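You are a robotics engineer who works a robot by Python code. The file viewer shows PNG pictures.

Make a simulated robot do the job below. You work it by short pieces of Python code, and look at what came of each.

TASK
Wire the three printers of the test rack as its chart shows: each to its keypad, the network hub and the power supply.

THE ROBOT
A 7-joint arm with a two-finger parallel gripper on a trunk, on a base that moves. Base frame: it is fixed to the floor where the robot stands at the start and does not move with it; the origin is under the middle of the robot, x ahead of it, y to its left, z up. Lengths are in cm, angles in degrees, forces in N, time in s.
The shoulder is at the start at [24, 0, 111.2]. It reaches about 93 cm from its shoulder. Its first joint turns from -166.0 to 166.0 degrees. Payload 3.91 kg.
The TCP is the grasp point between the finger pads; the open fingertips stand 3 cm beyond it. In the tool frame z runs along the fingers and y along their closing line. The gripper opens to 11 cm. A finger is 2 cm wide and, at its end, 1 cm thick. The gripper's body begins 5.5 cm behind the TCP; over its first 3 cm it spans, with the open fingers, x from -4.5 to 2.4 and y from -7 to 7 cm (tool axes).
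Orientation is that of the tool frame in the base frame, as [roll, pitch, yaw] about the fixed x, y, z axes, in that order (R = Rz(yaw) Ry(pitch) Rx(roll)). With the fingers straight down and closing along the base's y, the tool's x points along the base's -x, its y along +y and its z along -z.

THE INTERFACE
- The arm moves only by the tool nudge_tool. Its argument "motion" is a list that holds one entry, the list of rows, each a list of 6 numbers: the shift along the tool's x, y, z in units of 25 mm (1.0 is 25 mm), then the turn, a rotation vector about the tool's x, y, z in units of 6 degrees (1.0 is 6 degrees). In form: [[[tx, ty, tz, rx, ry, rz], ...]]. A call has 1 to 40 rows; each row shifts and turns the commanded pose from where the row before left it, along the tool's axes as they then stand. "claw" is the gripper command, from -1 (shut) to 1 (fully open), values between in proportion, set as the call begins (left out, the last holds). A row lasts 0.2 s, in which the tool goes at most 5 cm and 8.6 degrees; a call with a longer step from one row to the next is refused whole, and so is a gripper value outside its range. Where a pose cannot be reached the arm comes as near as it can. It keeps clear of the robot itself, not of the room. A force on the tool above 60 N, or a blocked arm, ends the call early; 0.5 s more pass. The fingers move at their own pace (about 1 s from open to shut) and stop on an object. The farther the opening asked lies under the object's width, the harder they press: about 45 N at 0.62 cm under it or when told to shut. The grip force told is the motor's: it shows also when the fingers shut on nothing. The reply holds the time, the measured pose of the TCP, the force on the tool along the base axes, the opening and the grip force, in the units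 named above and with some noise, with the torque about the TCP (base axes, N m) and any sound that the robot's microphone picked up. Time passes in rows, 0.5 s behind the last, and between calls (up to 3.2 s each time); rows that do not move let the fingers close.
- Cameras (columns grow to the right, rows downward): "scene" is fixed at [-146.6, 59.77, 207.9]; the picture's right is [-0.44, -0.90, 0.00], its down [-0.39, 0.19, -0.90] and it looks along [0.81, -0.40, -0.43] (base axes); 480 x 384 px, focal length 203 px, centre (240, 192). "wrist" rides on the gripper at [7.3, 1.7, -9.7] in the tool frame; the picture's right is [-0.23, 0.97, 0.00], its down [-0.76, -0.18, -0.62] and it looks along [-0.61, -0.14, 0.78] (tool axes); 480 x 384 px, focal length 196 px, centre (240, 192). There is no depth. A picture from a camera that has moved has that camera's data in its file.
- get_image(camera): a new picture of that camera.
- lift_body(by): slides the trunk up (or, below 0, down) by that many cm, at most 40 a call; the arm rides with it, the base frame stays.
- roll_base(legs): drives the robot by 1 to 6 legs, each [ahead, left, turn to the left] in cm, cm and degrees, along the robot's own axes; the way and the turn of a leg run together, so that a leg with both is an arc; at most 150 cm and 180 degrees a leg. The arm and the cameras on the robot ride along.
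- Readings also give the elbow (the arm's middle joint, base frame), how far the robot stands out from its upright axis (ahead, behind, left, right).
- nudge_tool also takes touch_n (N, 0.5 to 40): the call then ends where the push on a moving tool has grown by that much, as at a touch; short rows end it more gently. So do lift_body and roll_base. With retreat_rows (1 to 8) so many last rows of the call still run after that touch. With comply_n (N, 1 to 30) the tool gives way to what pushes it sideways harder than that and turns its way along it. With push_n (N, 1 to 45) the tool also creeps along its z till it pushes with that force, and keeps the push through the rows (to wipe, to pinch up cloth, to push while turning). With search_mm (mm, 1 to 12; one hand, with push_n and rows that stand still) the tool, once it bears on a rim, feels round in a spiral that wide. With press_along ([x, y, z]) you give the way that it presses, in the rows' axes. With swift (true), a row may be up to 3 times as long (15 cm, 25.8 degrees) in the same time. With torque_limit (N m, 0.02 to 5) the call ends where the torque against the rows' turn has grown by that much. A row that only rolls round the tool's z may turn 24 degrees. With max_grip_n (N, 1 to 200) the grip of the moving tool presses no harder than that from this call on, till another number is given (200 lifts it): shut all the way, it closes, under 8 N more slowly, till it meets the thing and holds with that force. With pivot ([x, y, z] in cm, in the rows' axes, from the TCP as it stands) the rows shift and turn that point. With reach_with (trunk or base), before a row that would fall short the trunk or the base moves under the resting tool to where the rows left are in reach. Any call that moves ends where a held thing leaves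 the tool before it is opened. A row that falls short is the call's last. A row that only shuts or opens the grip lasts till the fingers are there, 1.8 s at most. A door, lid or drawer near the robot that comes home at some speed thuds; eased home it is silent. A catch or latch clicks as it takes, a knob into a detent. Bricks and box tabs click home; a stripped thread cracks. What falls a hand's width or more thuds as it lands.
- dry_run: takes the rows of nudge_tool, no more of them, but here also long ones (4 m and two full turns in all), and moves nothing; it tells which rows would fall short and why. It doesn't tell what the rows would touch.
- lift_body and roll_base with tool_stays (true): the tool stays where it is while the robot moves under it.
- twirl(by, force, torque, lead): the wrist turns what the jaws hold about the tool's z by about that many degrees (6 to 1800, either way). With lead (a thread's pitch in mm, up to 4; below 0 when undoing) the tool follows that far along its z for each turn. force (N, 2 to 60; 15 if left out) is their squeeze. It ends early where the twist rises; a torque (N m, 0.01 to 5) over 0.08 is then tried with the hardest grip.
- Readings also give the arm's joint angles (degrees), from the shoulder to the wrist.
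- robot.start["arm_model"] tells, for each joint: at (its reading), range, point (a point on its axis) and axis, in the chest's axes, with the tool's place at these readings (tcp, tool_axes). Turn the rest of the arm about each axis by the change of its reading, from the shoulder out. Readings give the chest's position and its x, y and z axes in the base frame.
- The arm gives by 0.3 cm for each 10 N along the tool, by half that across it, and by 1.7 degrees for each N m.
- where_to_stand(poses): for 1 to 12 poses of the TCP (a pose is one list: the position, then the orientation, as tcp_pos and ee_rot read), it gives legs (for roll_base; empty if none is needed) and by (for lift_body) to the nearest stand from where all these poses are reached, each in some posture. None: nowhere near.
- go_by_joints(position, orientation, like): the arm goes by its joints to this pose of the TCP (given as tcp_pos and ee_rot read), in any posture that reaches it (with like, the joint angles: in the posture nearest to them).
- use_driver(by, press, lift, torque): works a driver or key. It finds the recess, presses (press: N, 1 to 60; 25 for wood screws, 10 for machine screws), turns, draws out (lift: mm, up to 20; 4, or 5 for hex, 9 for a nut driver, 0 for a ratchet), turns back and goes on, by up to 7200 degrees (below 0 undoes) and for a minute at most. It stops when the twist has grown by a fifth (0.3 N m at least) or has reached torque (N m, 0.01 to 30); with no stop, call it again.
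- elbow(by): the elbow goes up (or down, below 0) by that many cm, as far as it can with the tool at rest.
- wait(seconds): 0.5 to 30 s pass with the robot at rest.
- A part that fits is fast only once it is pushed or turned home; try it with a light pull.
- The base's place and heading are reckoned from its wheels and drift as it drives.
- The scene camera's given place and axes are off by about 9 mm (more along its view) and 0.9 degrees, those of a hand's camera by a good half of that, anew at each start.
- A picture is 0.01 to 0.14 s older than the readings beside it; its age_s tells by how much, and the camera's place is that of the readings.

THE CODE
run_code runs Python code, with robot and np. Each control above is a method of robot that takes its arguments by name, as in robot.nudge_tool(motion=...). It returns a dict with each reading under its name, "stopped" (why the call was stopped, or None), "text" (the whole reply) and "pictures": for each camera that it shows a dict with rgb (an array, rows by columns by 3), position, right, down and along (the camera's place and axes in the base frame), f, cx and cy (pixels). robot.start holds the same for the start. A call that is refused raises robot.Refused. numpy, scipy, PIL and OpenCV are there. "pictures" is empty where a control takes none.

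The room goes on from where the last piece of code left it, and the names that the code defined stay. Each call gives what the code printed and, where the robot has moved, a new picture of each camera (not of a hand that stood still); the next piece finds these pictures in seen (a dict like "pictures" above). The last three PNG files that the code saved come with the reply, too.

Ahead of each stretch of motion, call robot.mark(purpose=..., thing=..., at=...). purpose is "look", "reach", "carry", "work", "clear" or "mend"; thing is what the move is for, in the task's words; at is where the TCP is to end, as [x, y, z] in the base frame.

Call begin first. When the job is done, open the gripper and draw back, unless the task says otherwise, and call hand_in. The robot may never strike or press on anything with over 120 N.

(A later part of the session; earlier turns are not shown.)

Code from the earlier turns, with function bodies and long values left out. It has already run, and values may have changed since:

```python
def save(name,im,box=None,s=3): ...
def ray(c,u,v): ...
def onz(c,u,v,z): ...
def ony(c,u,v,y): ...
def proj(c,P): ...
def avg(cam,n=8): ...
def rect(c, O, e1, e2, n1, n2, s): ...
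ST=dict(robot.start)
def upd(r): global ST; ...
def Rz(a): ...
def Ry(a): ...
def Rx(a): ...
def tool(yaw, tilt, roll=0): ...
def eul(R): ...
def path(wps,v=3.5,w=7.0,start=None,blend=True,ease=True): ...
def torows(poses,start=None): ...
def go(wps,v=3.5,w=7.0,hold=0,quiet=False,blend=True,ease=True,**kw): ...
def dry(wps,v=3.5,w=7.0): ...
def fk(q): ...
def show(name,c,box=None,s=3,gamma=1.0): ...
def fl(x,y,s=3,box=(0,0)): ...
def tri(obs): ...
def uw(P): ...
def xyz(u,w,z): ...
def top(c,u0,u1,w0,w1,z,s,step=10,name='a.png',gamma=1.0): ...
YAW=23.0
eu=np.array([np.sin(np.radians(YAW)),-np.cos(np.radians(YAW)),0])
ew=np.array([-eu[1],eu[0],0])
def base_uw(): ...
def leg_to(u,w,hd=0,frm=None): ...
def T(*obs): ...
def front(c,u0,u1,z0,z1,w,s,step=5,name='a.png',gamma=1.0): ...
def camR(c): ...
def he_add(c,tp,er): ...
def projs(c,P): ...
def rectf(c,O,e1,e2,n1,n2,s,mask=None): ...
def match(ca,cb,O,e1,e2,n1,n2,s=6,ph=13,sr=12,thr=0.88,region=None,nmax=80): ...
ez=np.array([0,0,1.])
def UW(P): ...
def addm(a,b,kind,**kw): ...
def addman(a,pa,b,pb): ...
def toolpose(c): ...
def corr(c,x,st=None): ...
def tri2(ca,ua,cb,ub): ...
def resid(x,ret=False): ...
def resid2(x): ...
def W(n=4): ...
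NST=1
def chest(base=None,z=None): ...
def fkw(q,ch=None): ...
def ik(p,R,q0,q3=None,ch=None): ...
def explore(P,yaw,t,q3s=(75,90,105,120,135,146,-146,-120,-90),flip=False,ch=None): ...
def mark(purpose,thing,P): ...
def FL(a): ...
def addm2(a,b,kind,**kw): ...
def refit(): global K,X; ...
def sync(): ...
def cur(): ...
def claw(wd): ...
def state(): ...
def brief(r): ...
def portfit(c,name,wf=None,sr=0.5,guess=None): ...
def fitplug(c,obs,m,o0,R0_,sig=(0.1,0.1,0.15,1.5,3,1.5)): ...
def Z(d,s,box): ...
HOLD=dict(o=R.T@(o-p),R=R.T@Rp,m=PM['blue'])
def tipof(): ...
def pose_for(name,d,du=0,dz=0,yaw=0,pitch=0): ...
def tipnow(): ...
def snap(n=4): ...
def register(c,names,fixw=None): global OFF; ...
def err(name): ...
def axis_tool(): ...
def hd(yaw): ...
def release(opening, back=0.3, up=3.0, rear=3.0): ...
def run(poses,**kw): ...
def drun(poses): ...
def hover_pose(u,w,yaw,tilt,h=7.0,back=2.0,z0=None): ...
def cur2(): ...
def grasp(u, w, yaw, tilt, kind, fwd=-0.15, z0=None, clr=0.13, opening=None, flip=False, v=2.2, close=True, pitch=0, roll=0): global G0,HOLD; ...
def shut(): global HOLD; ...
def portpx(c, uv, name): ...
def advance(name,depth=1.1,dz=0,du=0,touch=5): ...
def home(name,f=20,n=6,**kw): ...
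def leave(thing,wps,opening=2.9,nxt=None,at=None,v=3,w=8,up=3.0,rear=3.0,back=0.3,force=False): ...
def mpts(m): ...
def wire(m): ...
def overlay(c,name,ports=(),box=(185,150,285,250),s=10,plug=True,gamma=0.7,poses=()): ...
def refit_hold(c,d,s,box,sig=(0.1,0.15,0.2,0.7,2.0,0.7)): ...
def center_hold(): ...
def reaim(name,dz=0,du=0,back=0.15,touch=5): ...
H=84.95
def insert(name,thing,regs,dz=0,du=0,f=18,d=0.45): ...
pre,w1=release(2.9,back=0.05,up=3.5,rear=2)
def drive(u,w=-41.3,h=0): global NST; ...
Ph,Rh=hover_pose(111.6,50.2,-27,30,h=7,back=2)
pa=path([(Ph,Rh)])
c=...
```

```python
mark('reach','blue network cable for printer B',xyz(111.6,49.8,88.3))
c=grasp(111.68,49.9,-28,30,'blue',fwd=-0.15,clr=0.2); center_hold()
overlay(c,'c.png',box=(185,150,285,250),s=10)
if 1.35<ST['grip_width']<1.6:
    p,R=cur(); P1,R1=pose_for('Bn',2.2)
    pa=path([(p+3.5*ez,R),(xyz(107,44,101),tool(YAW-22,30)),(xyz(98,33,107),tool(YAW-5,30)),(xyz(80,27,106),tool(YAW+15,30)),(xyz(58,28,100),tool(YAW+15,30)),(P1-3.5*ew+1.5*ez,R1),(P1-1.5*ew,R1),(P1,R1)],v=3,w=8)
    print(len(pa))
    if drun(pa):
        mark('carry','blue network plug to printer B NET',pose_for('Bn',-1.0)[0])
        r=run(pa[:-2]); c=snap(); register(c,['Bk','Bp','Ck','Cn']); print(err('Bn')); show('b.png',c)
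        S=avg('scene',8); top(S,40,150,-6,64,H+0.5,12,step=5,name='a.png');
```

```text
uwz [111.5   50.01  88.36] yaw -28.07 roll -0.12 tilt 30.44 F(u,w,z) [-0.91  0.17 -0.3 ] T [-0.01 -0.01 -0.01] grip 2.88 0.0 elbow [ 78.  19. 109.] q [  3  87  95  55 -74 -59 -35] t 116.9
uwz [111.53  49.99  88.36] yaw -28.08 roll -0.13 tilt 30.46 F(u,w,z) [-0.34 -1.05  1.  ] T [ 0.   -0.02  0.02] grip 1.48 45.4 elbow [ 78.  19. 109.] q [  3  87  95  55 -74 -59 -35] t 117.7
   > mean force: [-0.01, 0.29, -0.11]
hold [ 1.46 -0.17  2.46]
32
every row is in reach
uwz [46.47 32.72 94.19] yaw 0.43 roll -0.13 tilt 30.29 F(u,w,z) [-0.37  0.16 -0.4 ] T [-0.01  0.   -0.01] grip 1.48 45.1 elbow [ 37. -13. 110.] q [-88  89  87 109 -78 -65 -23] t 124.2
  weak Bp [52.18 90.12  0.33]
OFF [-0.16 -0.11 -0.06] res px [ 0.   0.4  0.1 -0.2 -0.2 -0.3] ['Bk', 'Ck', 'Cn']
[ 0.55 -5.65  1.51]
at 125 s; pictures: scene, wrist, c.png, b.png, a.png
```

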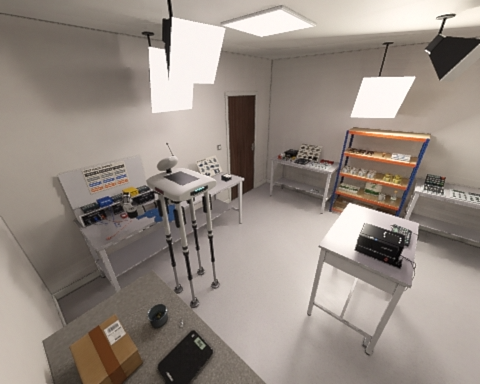

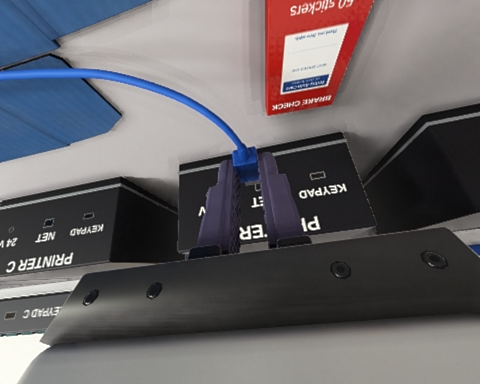

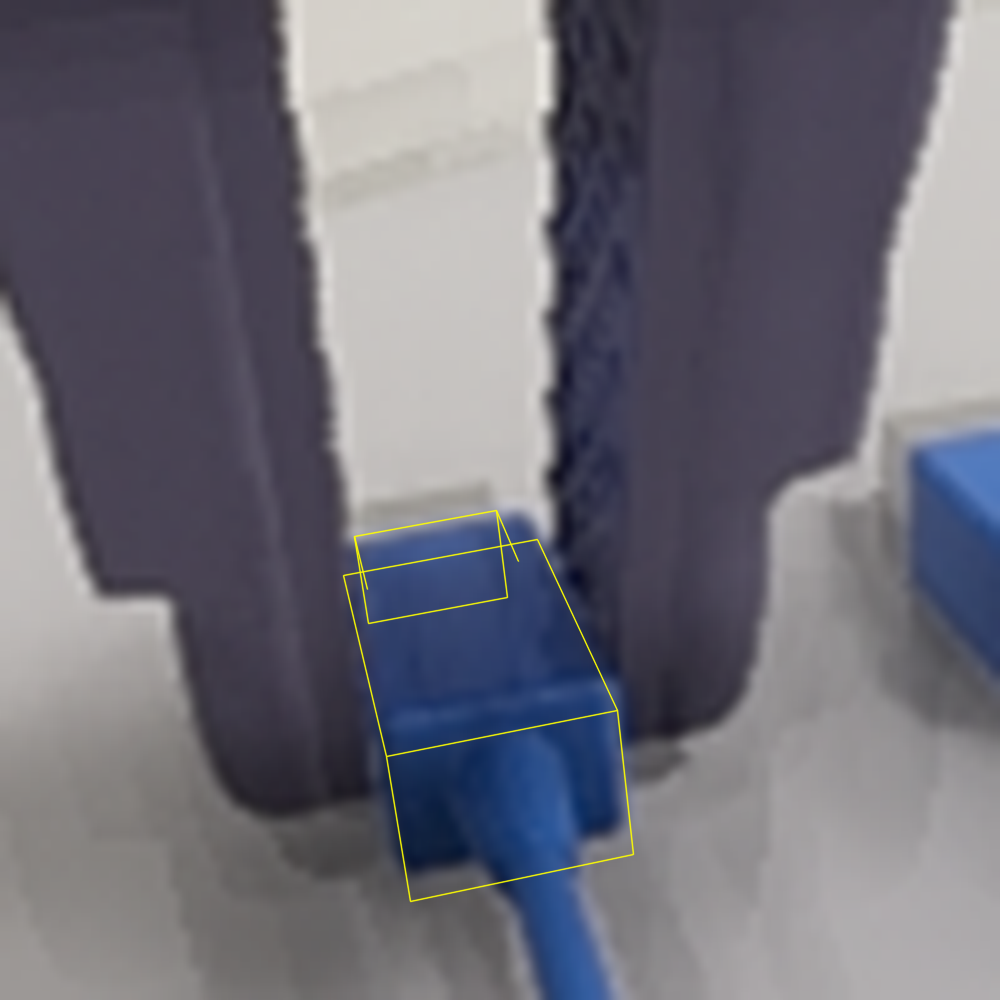

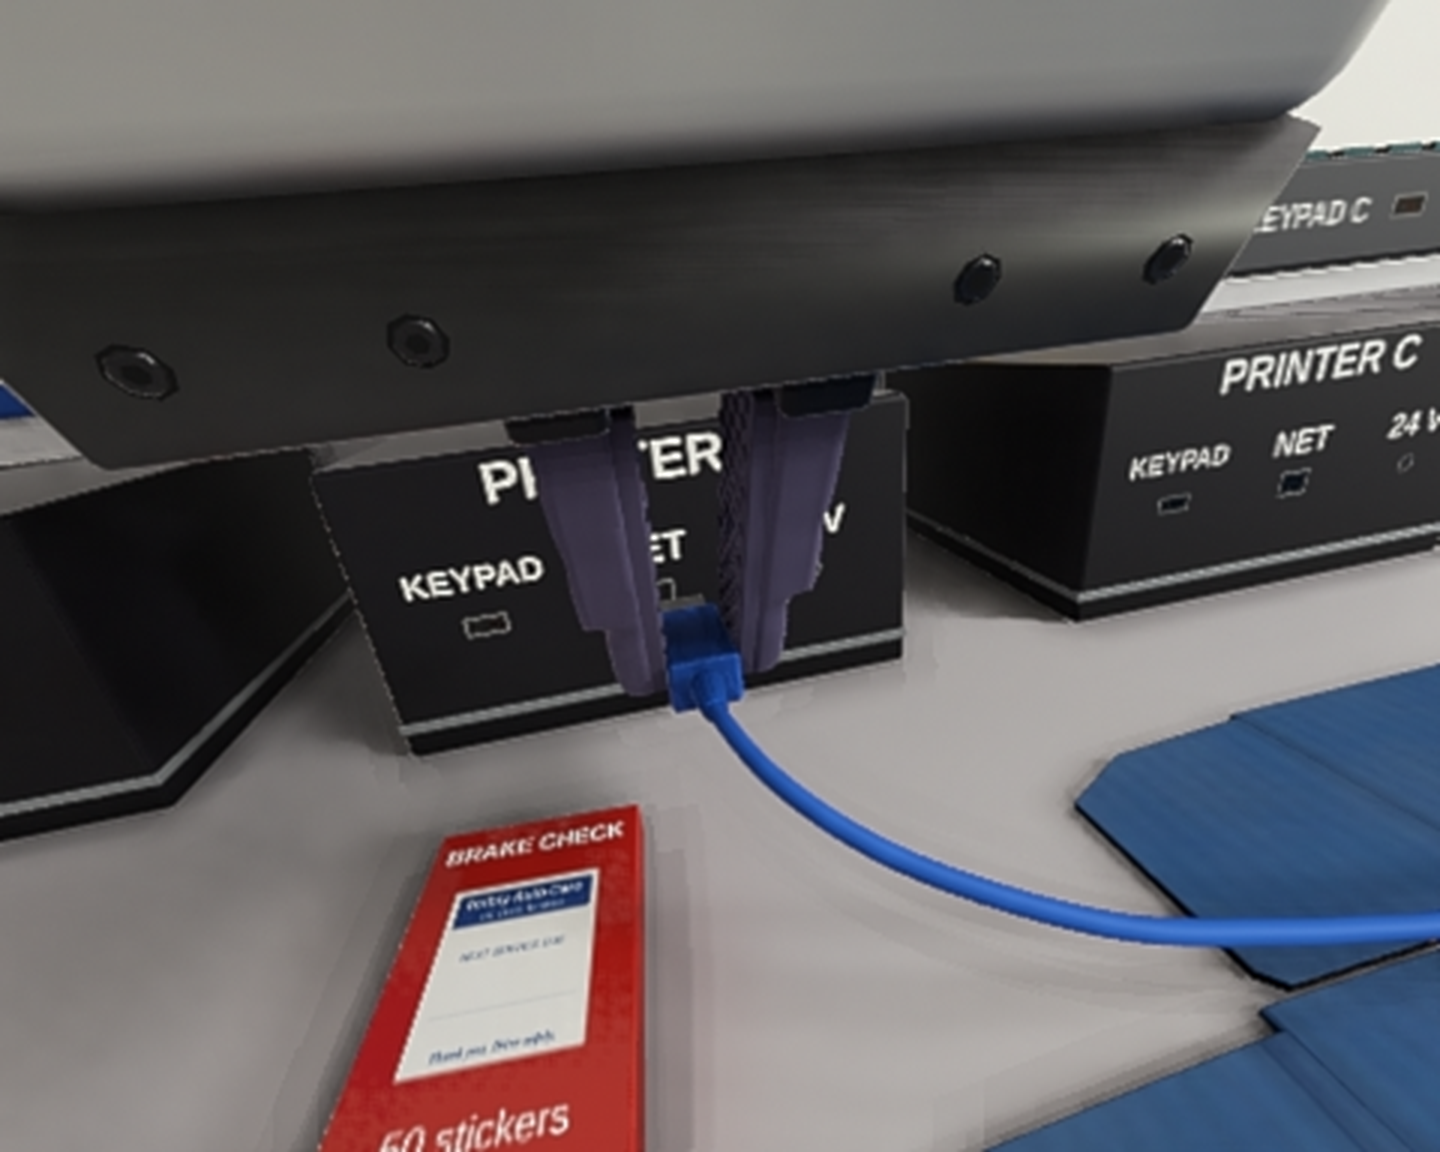

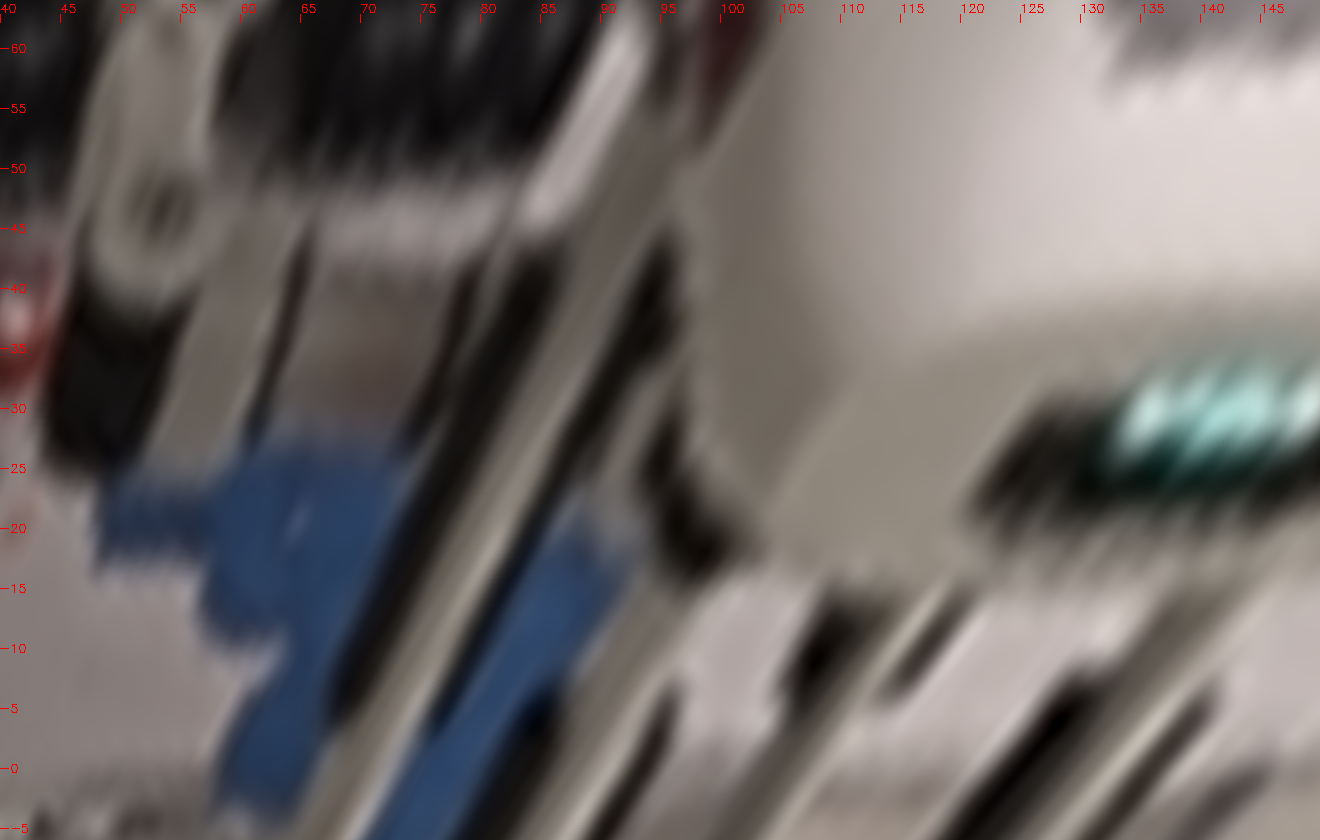

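```python
refit_hold(c,dict(tTR=(489,481),TFR=(526,511),TRR=(618,677),TRL=(384,722),BRL=(402,872),BRR=(627,829)),10,(185,150),sig=(0.12,0.05,0.2,0.5,1.0,0.5))
def insert(name,thing,regs,dz=0,du=0,f=18,d=0.5,auto=True):
    mark('work',thing,pose_for(name,-HOLD['m']['tl'])[0])
    P1,R1=pose_for(name,d,dz=dz,du=du); e=err(name)
    wps=[(P1,R1)] if e[1]>-3 else [(P1-1.5*ew,R1),(P1,R1)]
    r=upd(robot.nudge_tool(motion=[torows(path(wps,v=0.7 if e[1]>-3 else 1.1,blend=False))]))
    c=snap(); register(c,regs,0.1); e=err(name); print('near',e); overlay(c,'b.png',[name])
    if max(abs(e[0]),abs(e[2]))>0.5 or not auto: return c
    return seat(name,regs,dz,du,f)
def seat(name,regs,dz=0,du=0,f=18):
    P1,R1=pose_for(name,0.2,dz=dz,du=du); P2,_=pose_for(name,-1.1,dz=dz,du=du)
    pa=[(P1,R1)]+path([(P2,R1)],v=0.27,ease=False,blend=False,start=(P1,R1))
    r=upd(robot.nudge_tool(motion=[torows(pa)],touch_n=5)); state(); print(r['stopped'] and r['stopped'][:40],[l for l in r['text'].split('\n') if 'heard' in l])
    c=snap(); register(c,regs,0.1); e=err(name); print('touch',e)
    if e[1]>HOLD['m']['tl']-0.7: r=home(name,f=f)
    elif e[1]>-0.35 and max(abs(e[0]-du),abs(e[2]-dz))<0.22: r=home(name,f=15,n=3,search_mm=2.2,pivot=FL(tipof()))
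    else: overlay(c,'a.png',[name]); return c
    c=snap(); register(c,regs,0.1); print('home',err(name))
    overlay(c,'a.png',[name]); return c
c=insert('Bn','blue network plug into printer B NET',['Bk','Bp','Ck'],dz=0.0)
```

```text
fit d(f,l,v,roll,pitch-down,yaw) [ 0.01  0.    0.22  0.19 -0.34  0.3 ] res px [-0.  -0.1 -0.5  0.   0.4 -0.2  0.4 -0.3 -0.2  0.  -0.2  0.4]
hold [ 1.34 -0.04  2.28] tilt for level plug 30.1 side 0.3
OFF [-0.14  0.01  0.09] res px [-0.  -0.2  0.1 -0.  -0.1  0.2] ['Bk', 'Bp', 'Ck']
near [ 0.11 -0.45 -0.13]
uwz [45.8  38.84 92.59] yaw -0.55 roll -0.11 tilt 30.14 F(u,w,z) [-0.94  1.38 -0.6 ] T [ 0.04 -0.01  0.02] grip 1.48 45.1 elbow [ 38.  -7. 109.] q [-79  87  88  97 -78 -64 -19] t 128.0
stopped in row 5: the force on the tool  []
OFF [-0.21  0.06 -0.01] res px [-0.1  0.1  0.2 -0.  -0.1 -0. ] ['Bk', 'Bp', 'Ck']
touch [-0.03  0.32  0.09]
uwz [45.81 39.36 92.64] yaw -0.51 roll -0.32 tilt 29.28 F(u,w,z) [  1.99 -16.81   2.9 ] T [-0.36 -0.06  0.01] grip 1.48 45.7 elbow [ 38.  -6. 109.] q [-78  87  87  95 -79 -65 -18] t 129.5
   > mean force: [-7.99, -4.98, 2.03]
   > heard: snap
err [-0.01  0.79  0.09]
OFF [-0.2   0.07 -0.02] res px [-0.1  0.4  0.4 -0.1 -0.3 -0.4] ['Bk', 'Bp', 'Ck']
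home [-0.03  0.78  0.09]
at 130 s; pictures: scene, wrist, b.png, a.png
```

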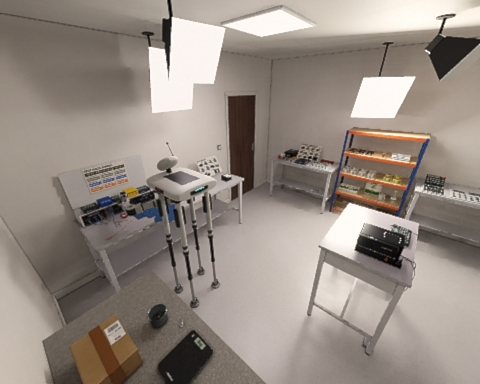

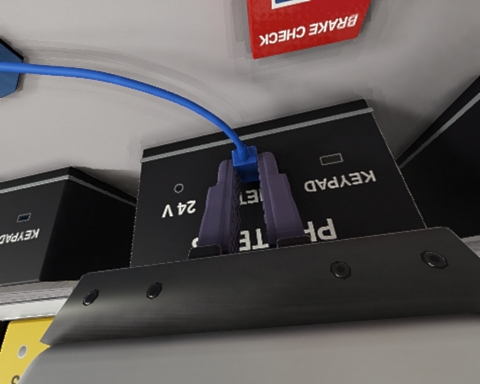

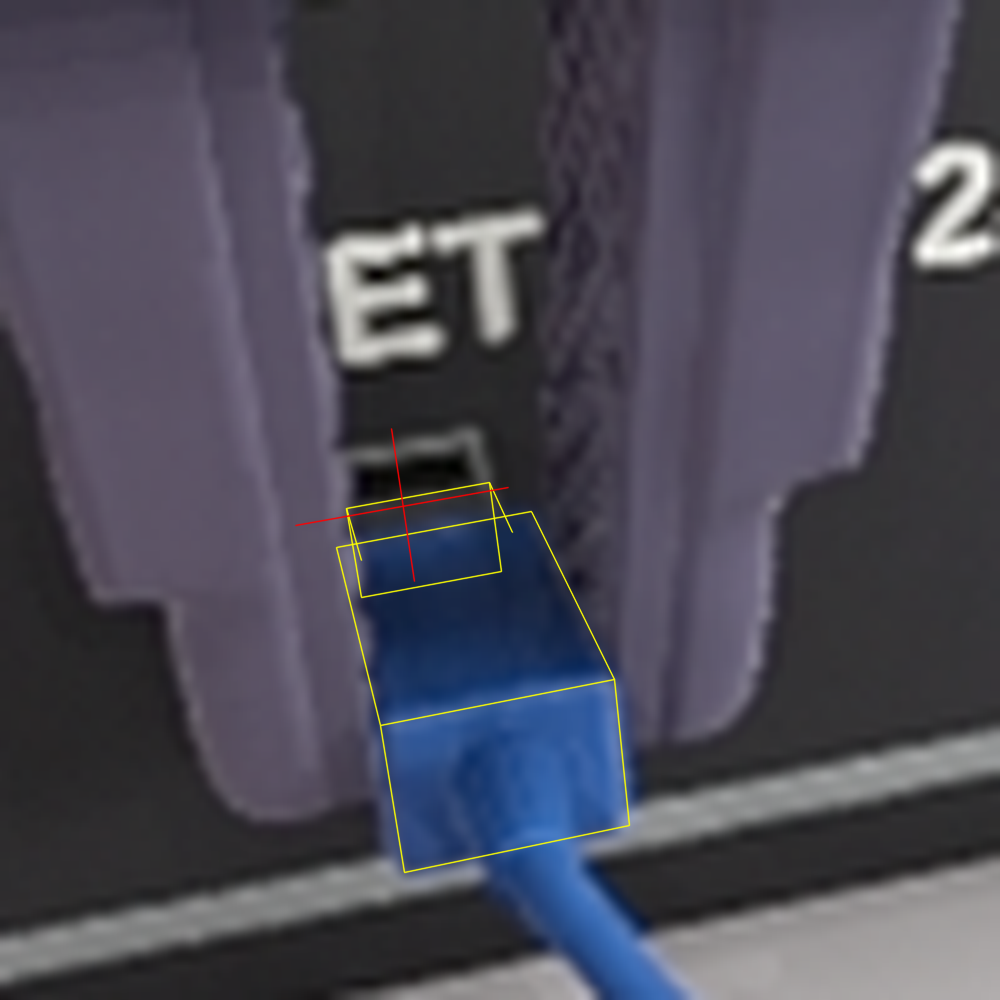

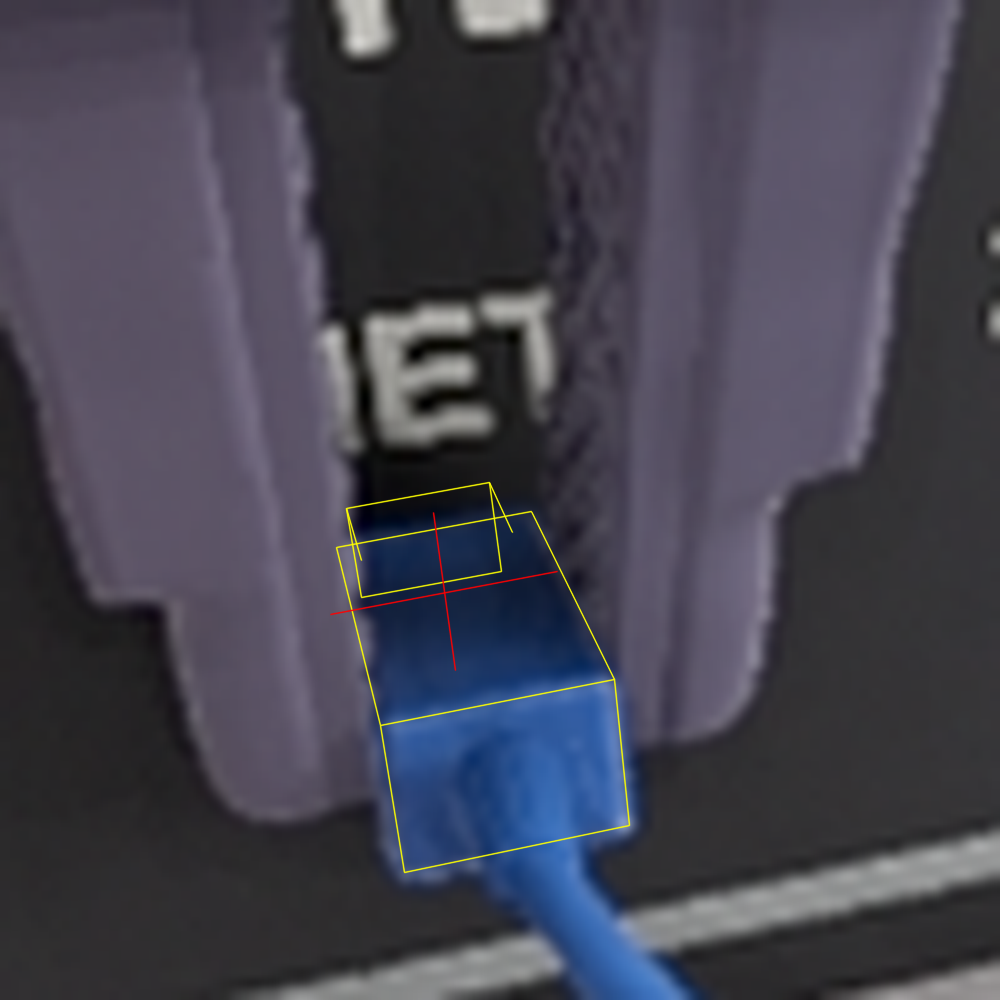

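```python
c=leave('blue network plug at printer B',[(xyz(60,28,102),tool(YAW-20,22)),(xyz(92,29,100),tool(YAW-65,15))],nxt='free plug of the blue network cable B',at=xyz(100,33,88.3),v=3.8)
if c: show('a.png',c); top(c,80,125,15,58,H+1.1,28,step=2,name='b.png')
```

```text
every row is in reach
uwz [47.24 36.11 95.77] yaw -2.08 roll 0.04 tilt 29.57 F(u,w,z) [ 0.72 -0.09 -0.9 ] T [0.   0.01 0.01] grip 2.88 0.0 elbow [ 38.  -9. 110.] q [-82  88  84 103 -80 -68 -20] t 131.2
uwz [ 91.92  29.09 100.26] yaw -65.01 roll -0.23 tilt 14.95 F(u,w,z) [-0.09  0.04 -0.6 ] T [-0.01 -0.02  0.02] grip 2.88 0.0 elbow [ 54.  13. 116.] q [-38  98  82 110 -99 -80  -8] t 134.5
at 135 s; pictures: scene, wrist, a.png, b.png
```

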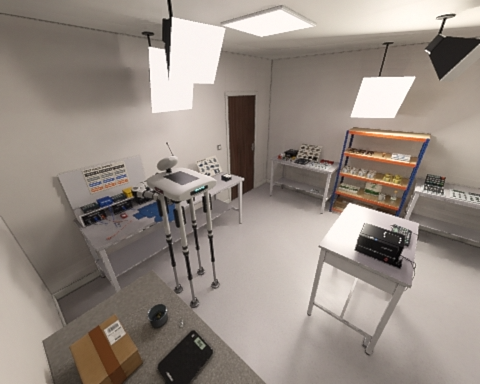

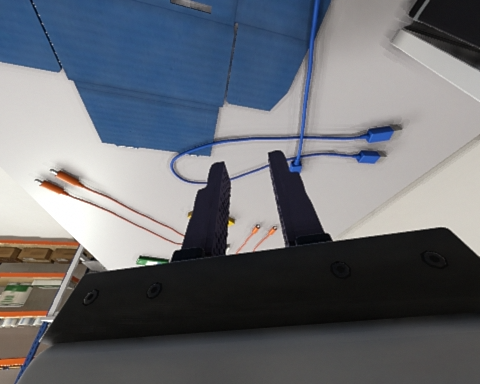

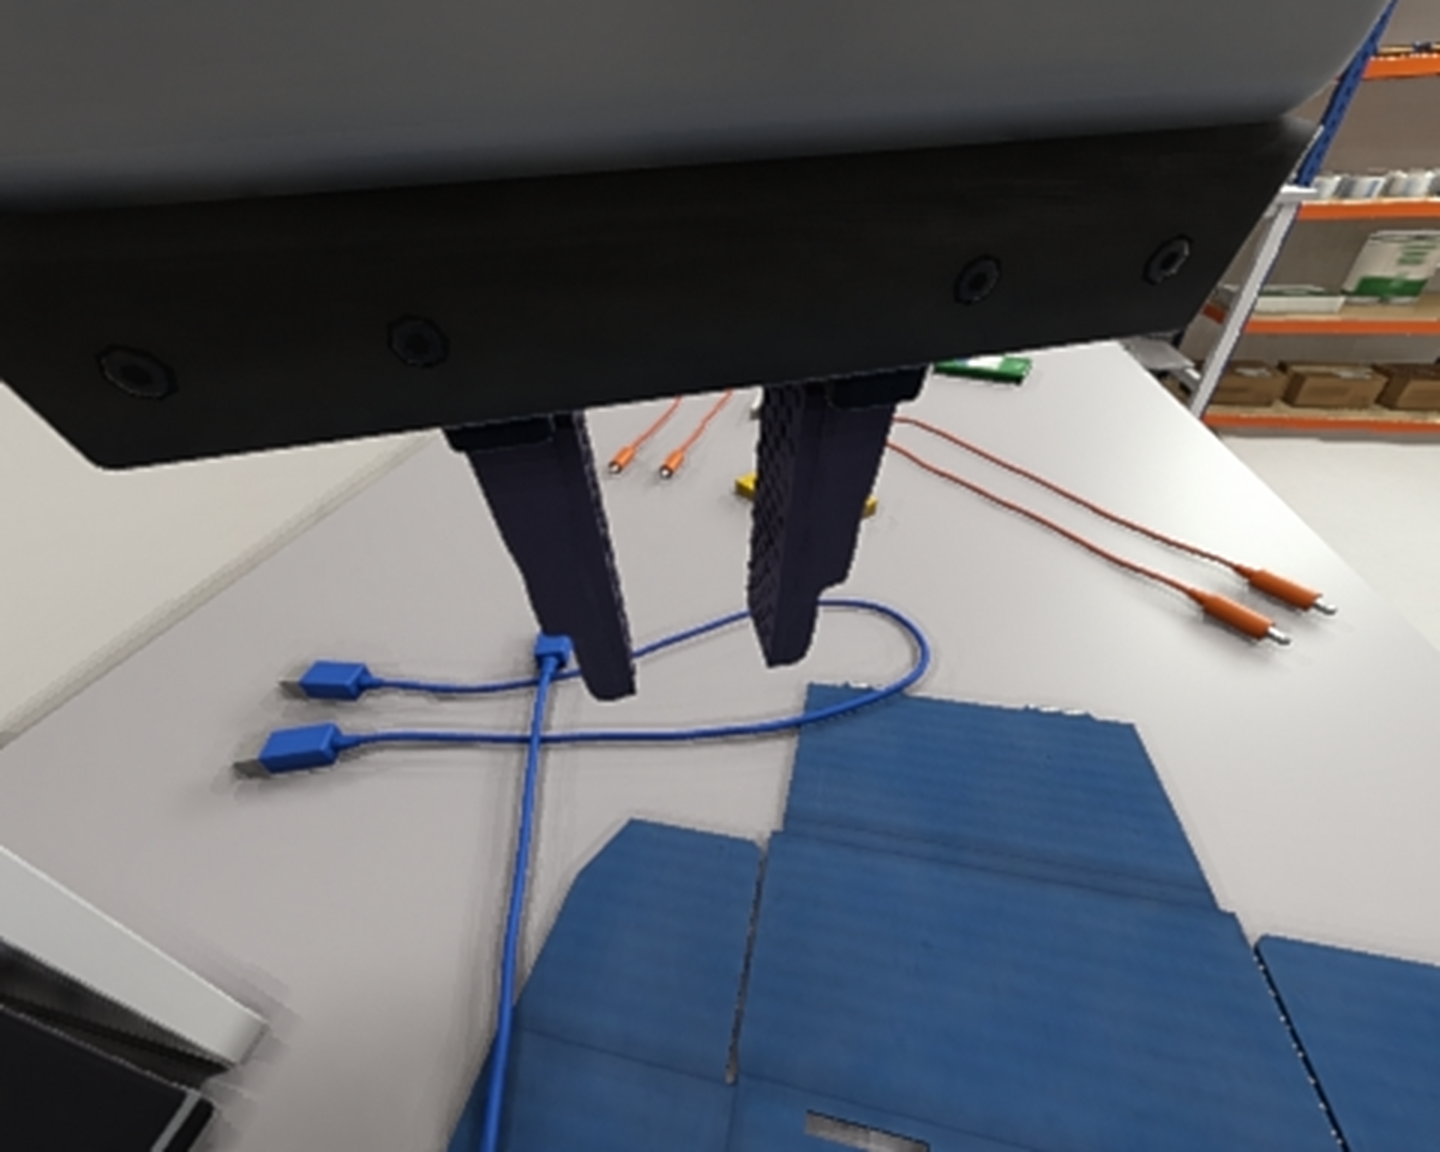

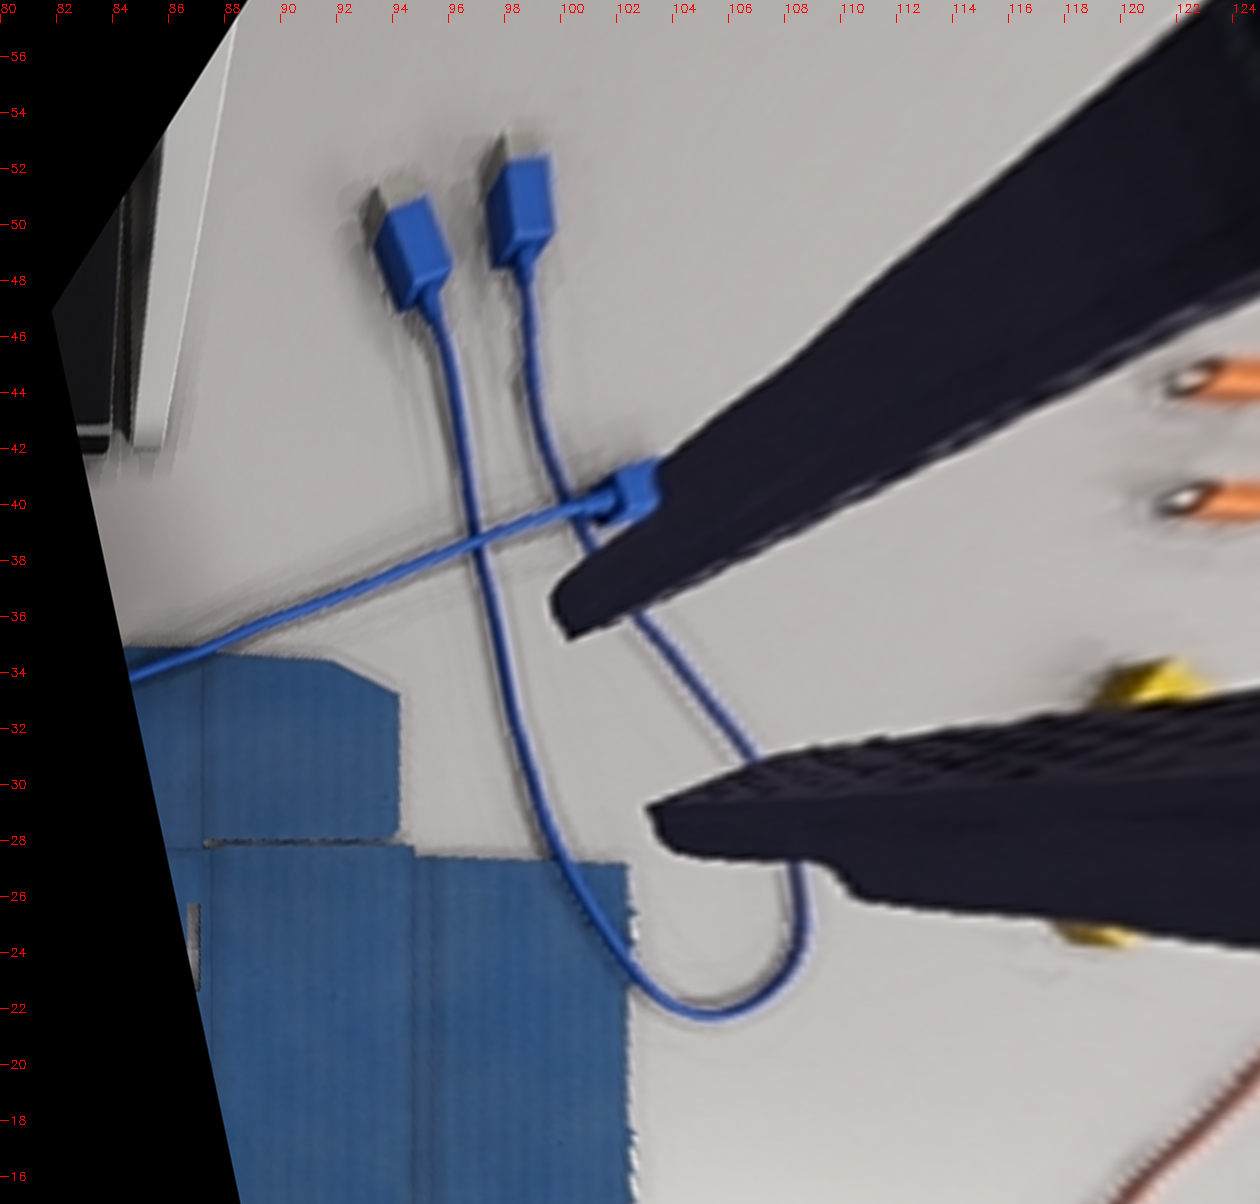

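```python
Ph,Rh=hover_pose(102.2,40.3,-72,20,h=6,back=1)
pa=path([(Ph,Rh)])
if drun(pa):
    r=run(pa); c=snap(); show('a.png',c,(160,150,330,330),6); top(c,96,110,34,48,H+1.1,70,step=1,name='b.png')
```

```text
every row is in reach
uwz [101.23  40.03  94.21] yaw -72.00 roll 0.04 tilt 20.11 F(u,w,z) [-0.78  0.22 -1.  ] T [-0.04 -0.02  0.01] grip 2.88 0.1 elbow [ 64.  18. 112.] q [-19  90  87  82 -92 -73  10] t 136.4
at 136 s; pictures: scene, wrist, a.png, b.png
```

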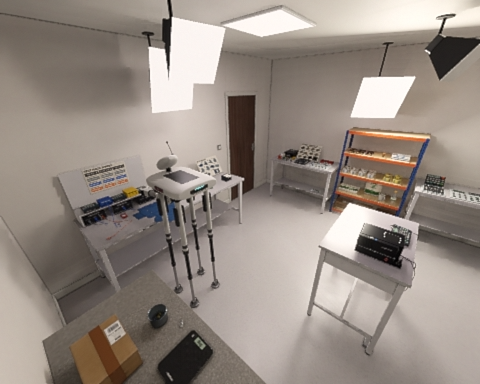

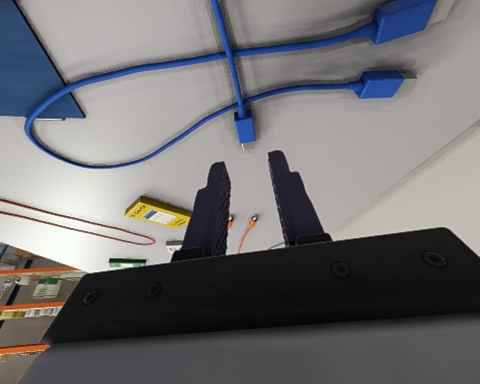

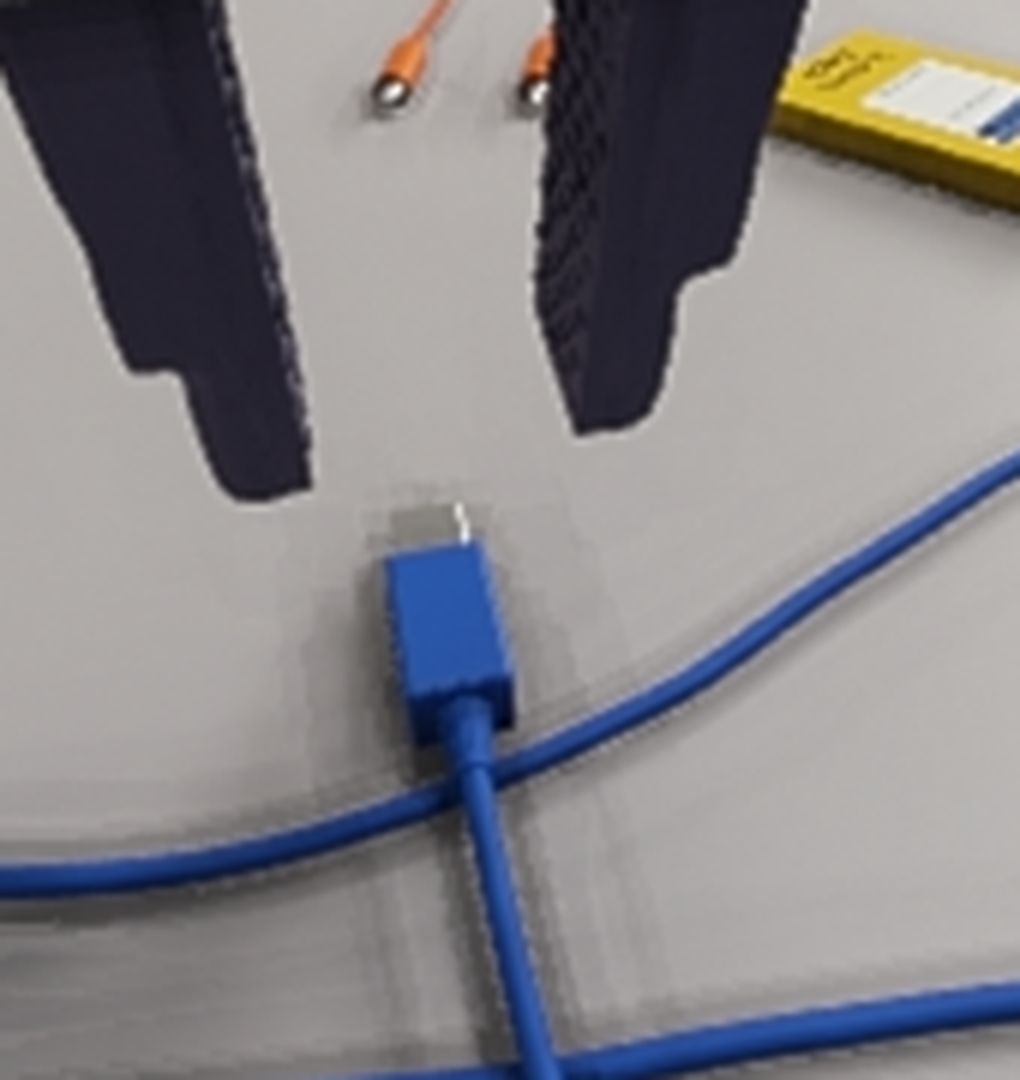

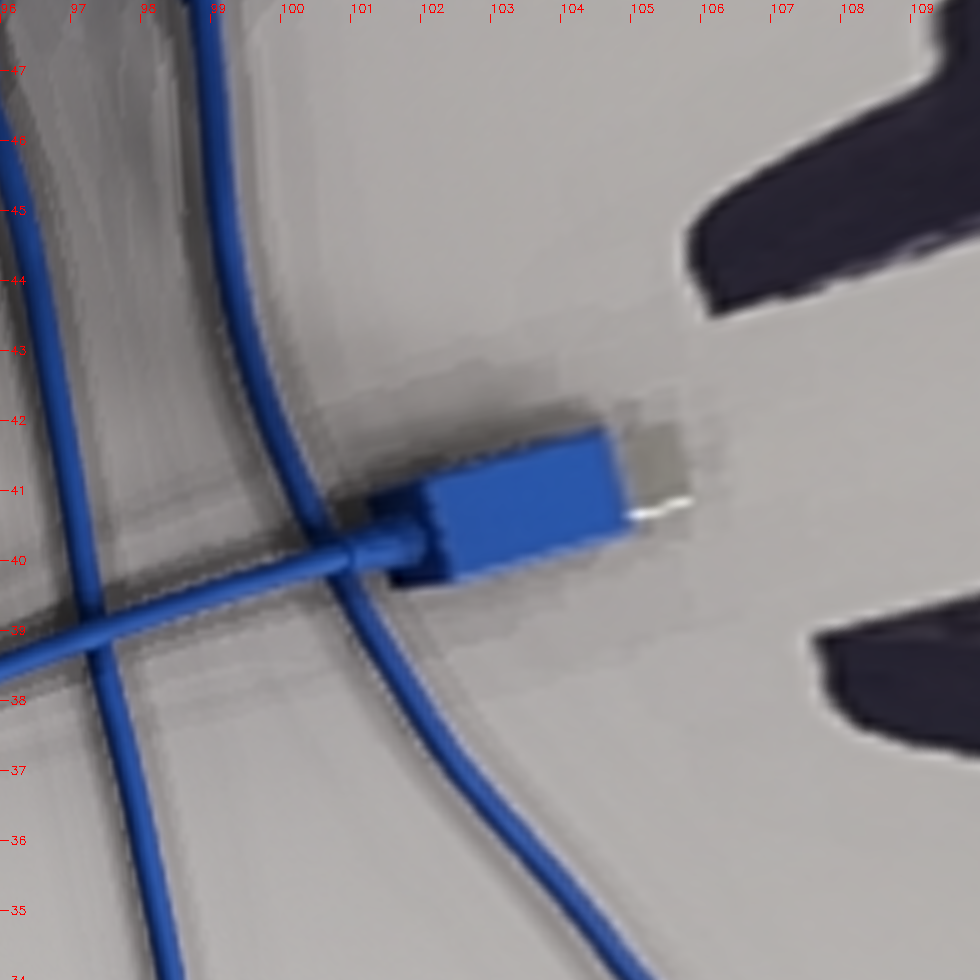

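```python
mark('reach','free plug of the blue network cable B',xyz(102.5,40.5,88.3))
c=grasp(102.22,40.42,-74.5,20,'blue',fwd=0.25,clr=0.18,pitch=1); center_hold()
overlay(c,'c.png',box=(185,150,285,250),s=10)
if 1.35<ST['grip_width']<1.6:
    p,R=cur(); P1,R1=pose_for('N1',3.0)
    pa=path([(p+3.5*ez-0.5*eu,R),(xyz(95,34,102),tool(YAW-60,20)),(xyz(76,27,114),tool(YAW-30,20)),(xyz(52,25,117),tool(YAW-5,20)),(xyz(31,27,112),tool(YAW+3,20)),(P1-2*ew+1.0*ez,R1),(P1,R1)],v=3.2,w=8)
    print(len(pa))
    if drun(pa):
        mark('carry','blue network plug to NETWORK 1',pose_for('N1',-1.0)[0])
        r=run(pa); c=snap(); register(c,['N3','KB','Bk']); print(err('N1')); show('b.png',c); overlay(c,'a.png',['N1'])
```

```text
uwz [102.39  40.45  88.3 ] yaw -74.56 roll 0.06 tilt 20.16 F(u,w,z) [0.2  0.46 0.4 ] T [0.01 0.01 0.  ] grip 2.88 0.0 elbow [ 66.  18. 109.] q [-17  84  90  78 -89 -70  14] t 137.6
uwz [102.42  40.44  88.33] yaw -74.57 roll 0.08 tilt 20.16 F(u,w,z) [-0.27 -0.64 -0.1 ] T [-0.04 -0.01  0.02] grip 1.49 45.2 elbow [ 66.  18. 109.] q [-17  84  90  78 -89 -70  14] t 138.6
   > mean force: [-0.02, 0.13, -0.07]
hold [1.16 0.03 2.59]
33
every row is in reach
uwz [ 28.21  35.58 103.51] yaw 0.45 roll 0.26 tilt 20.79 F(u,w,z) [ 0.66 -0.5  -0.5 ] T [0.01 0.04 0.02] grip 1.49 44.6 elbow [ 39.  -5. 113.] q [-76  90  72  65 -86 -86  11] t 145.8
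OFF [-0.2  -0.05  0.02] res px [-0.1  0.2  0.  -0.2  0.  -0. ] ['N3', 'KB', 'Bk']
[ 0.1  -2.99  0.22]
at 146 s; pictures: scene, wrist, c.png, b.png, a.png
```

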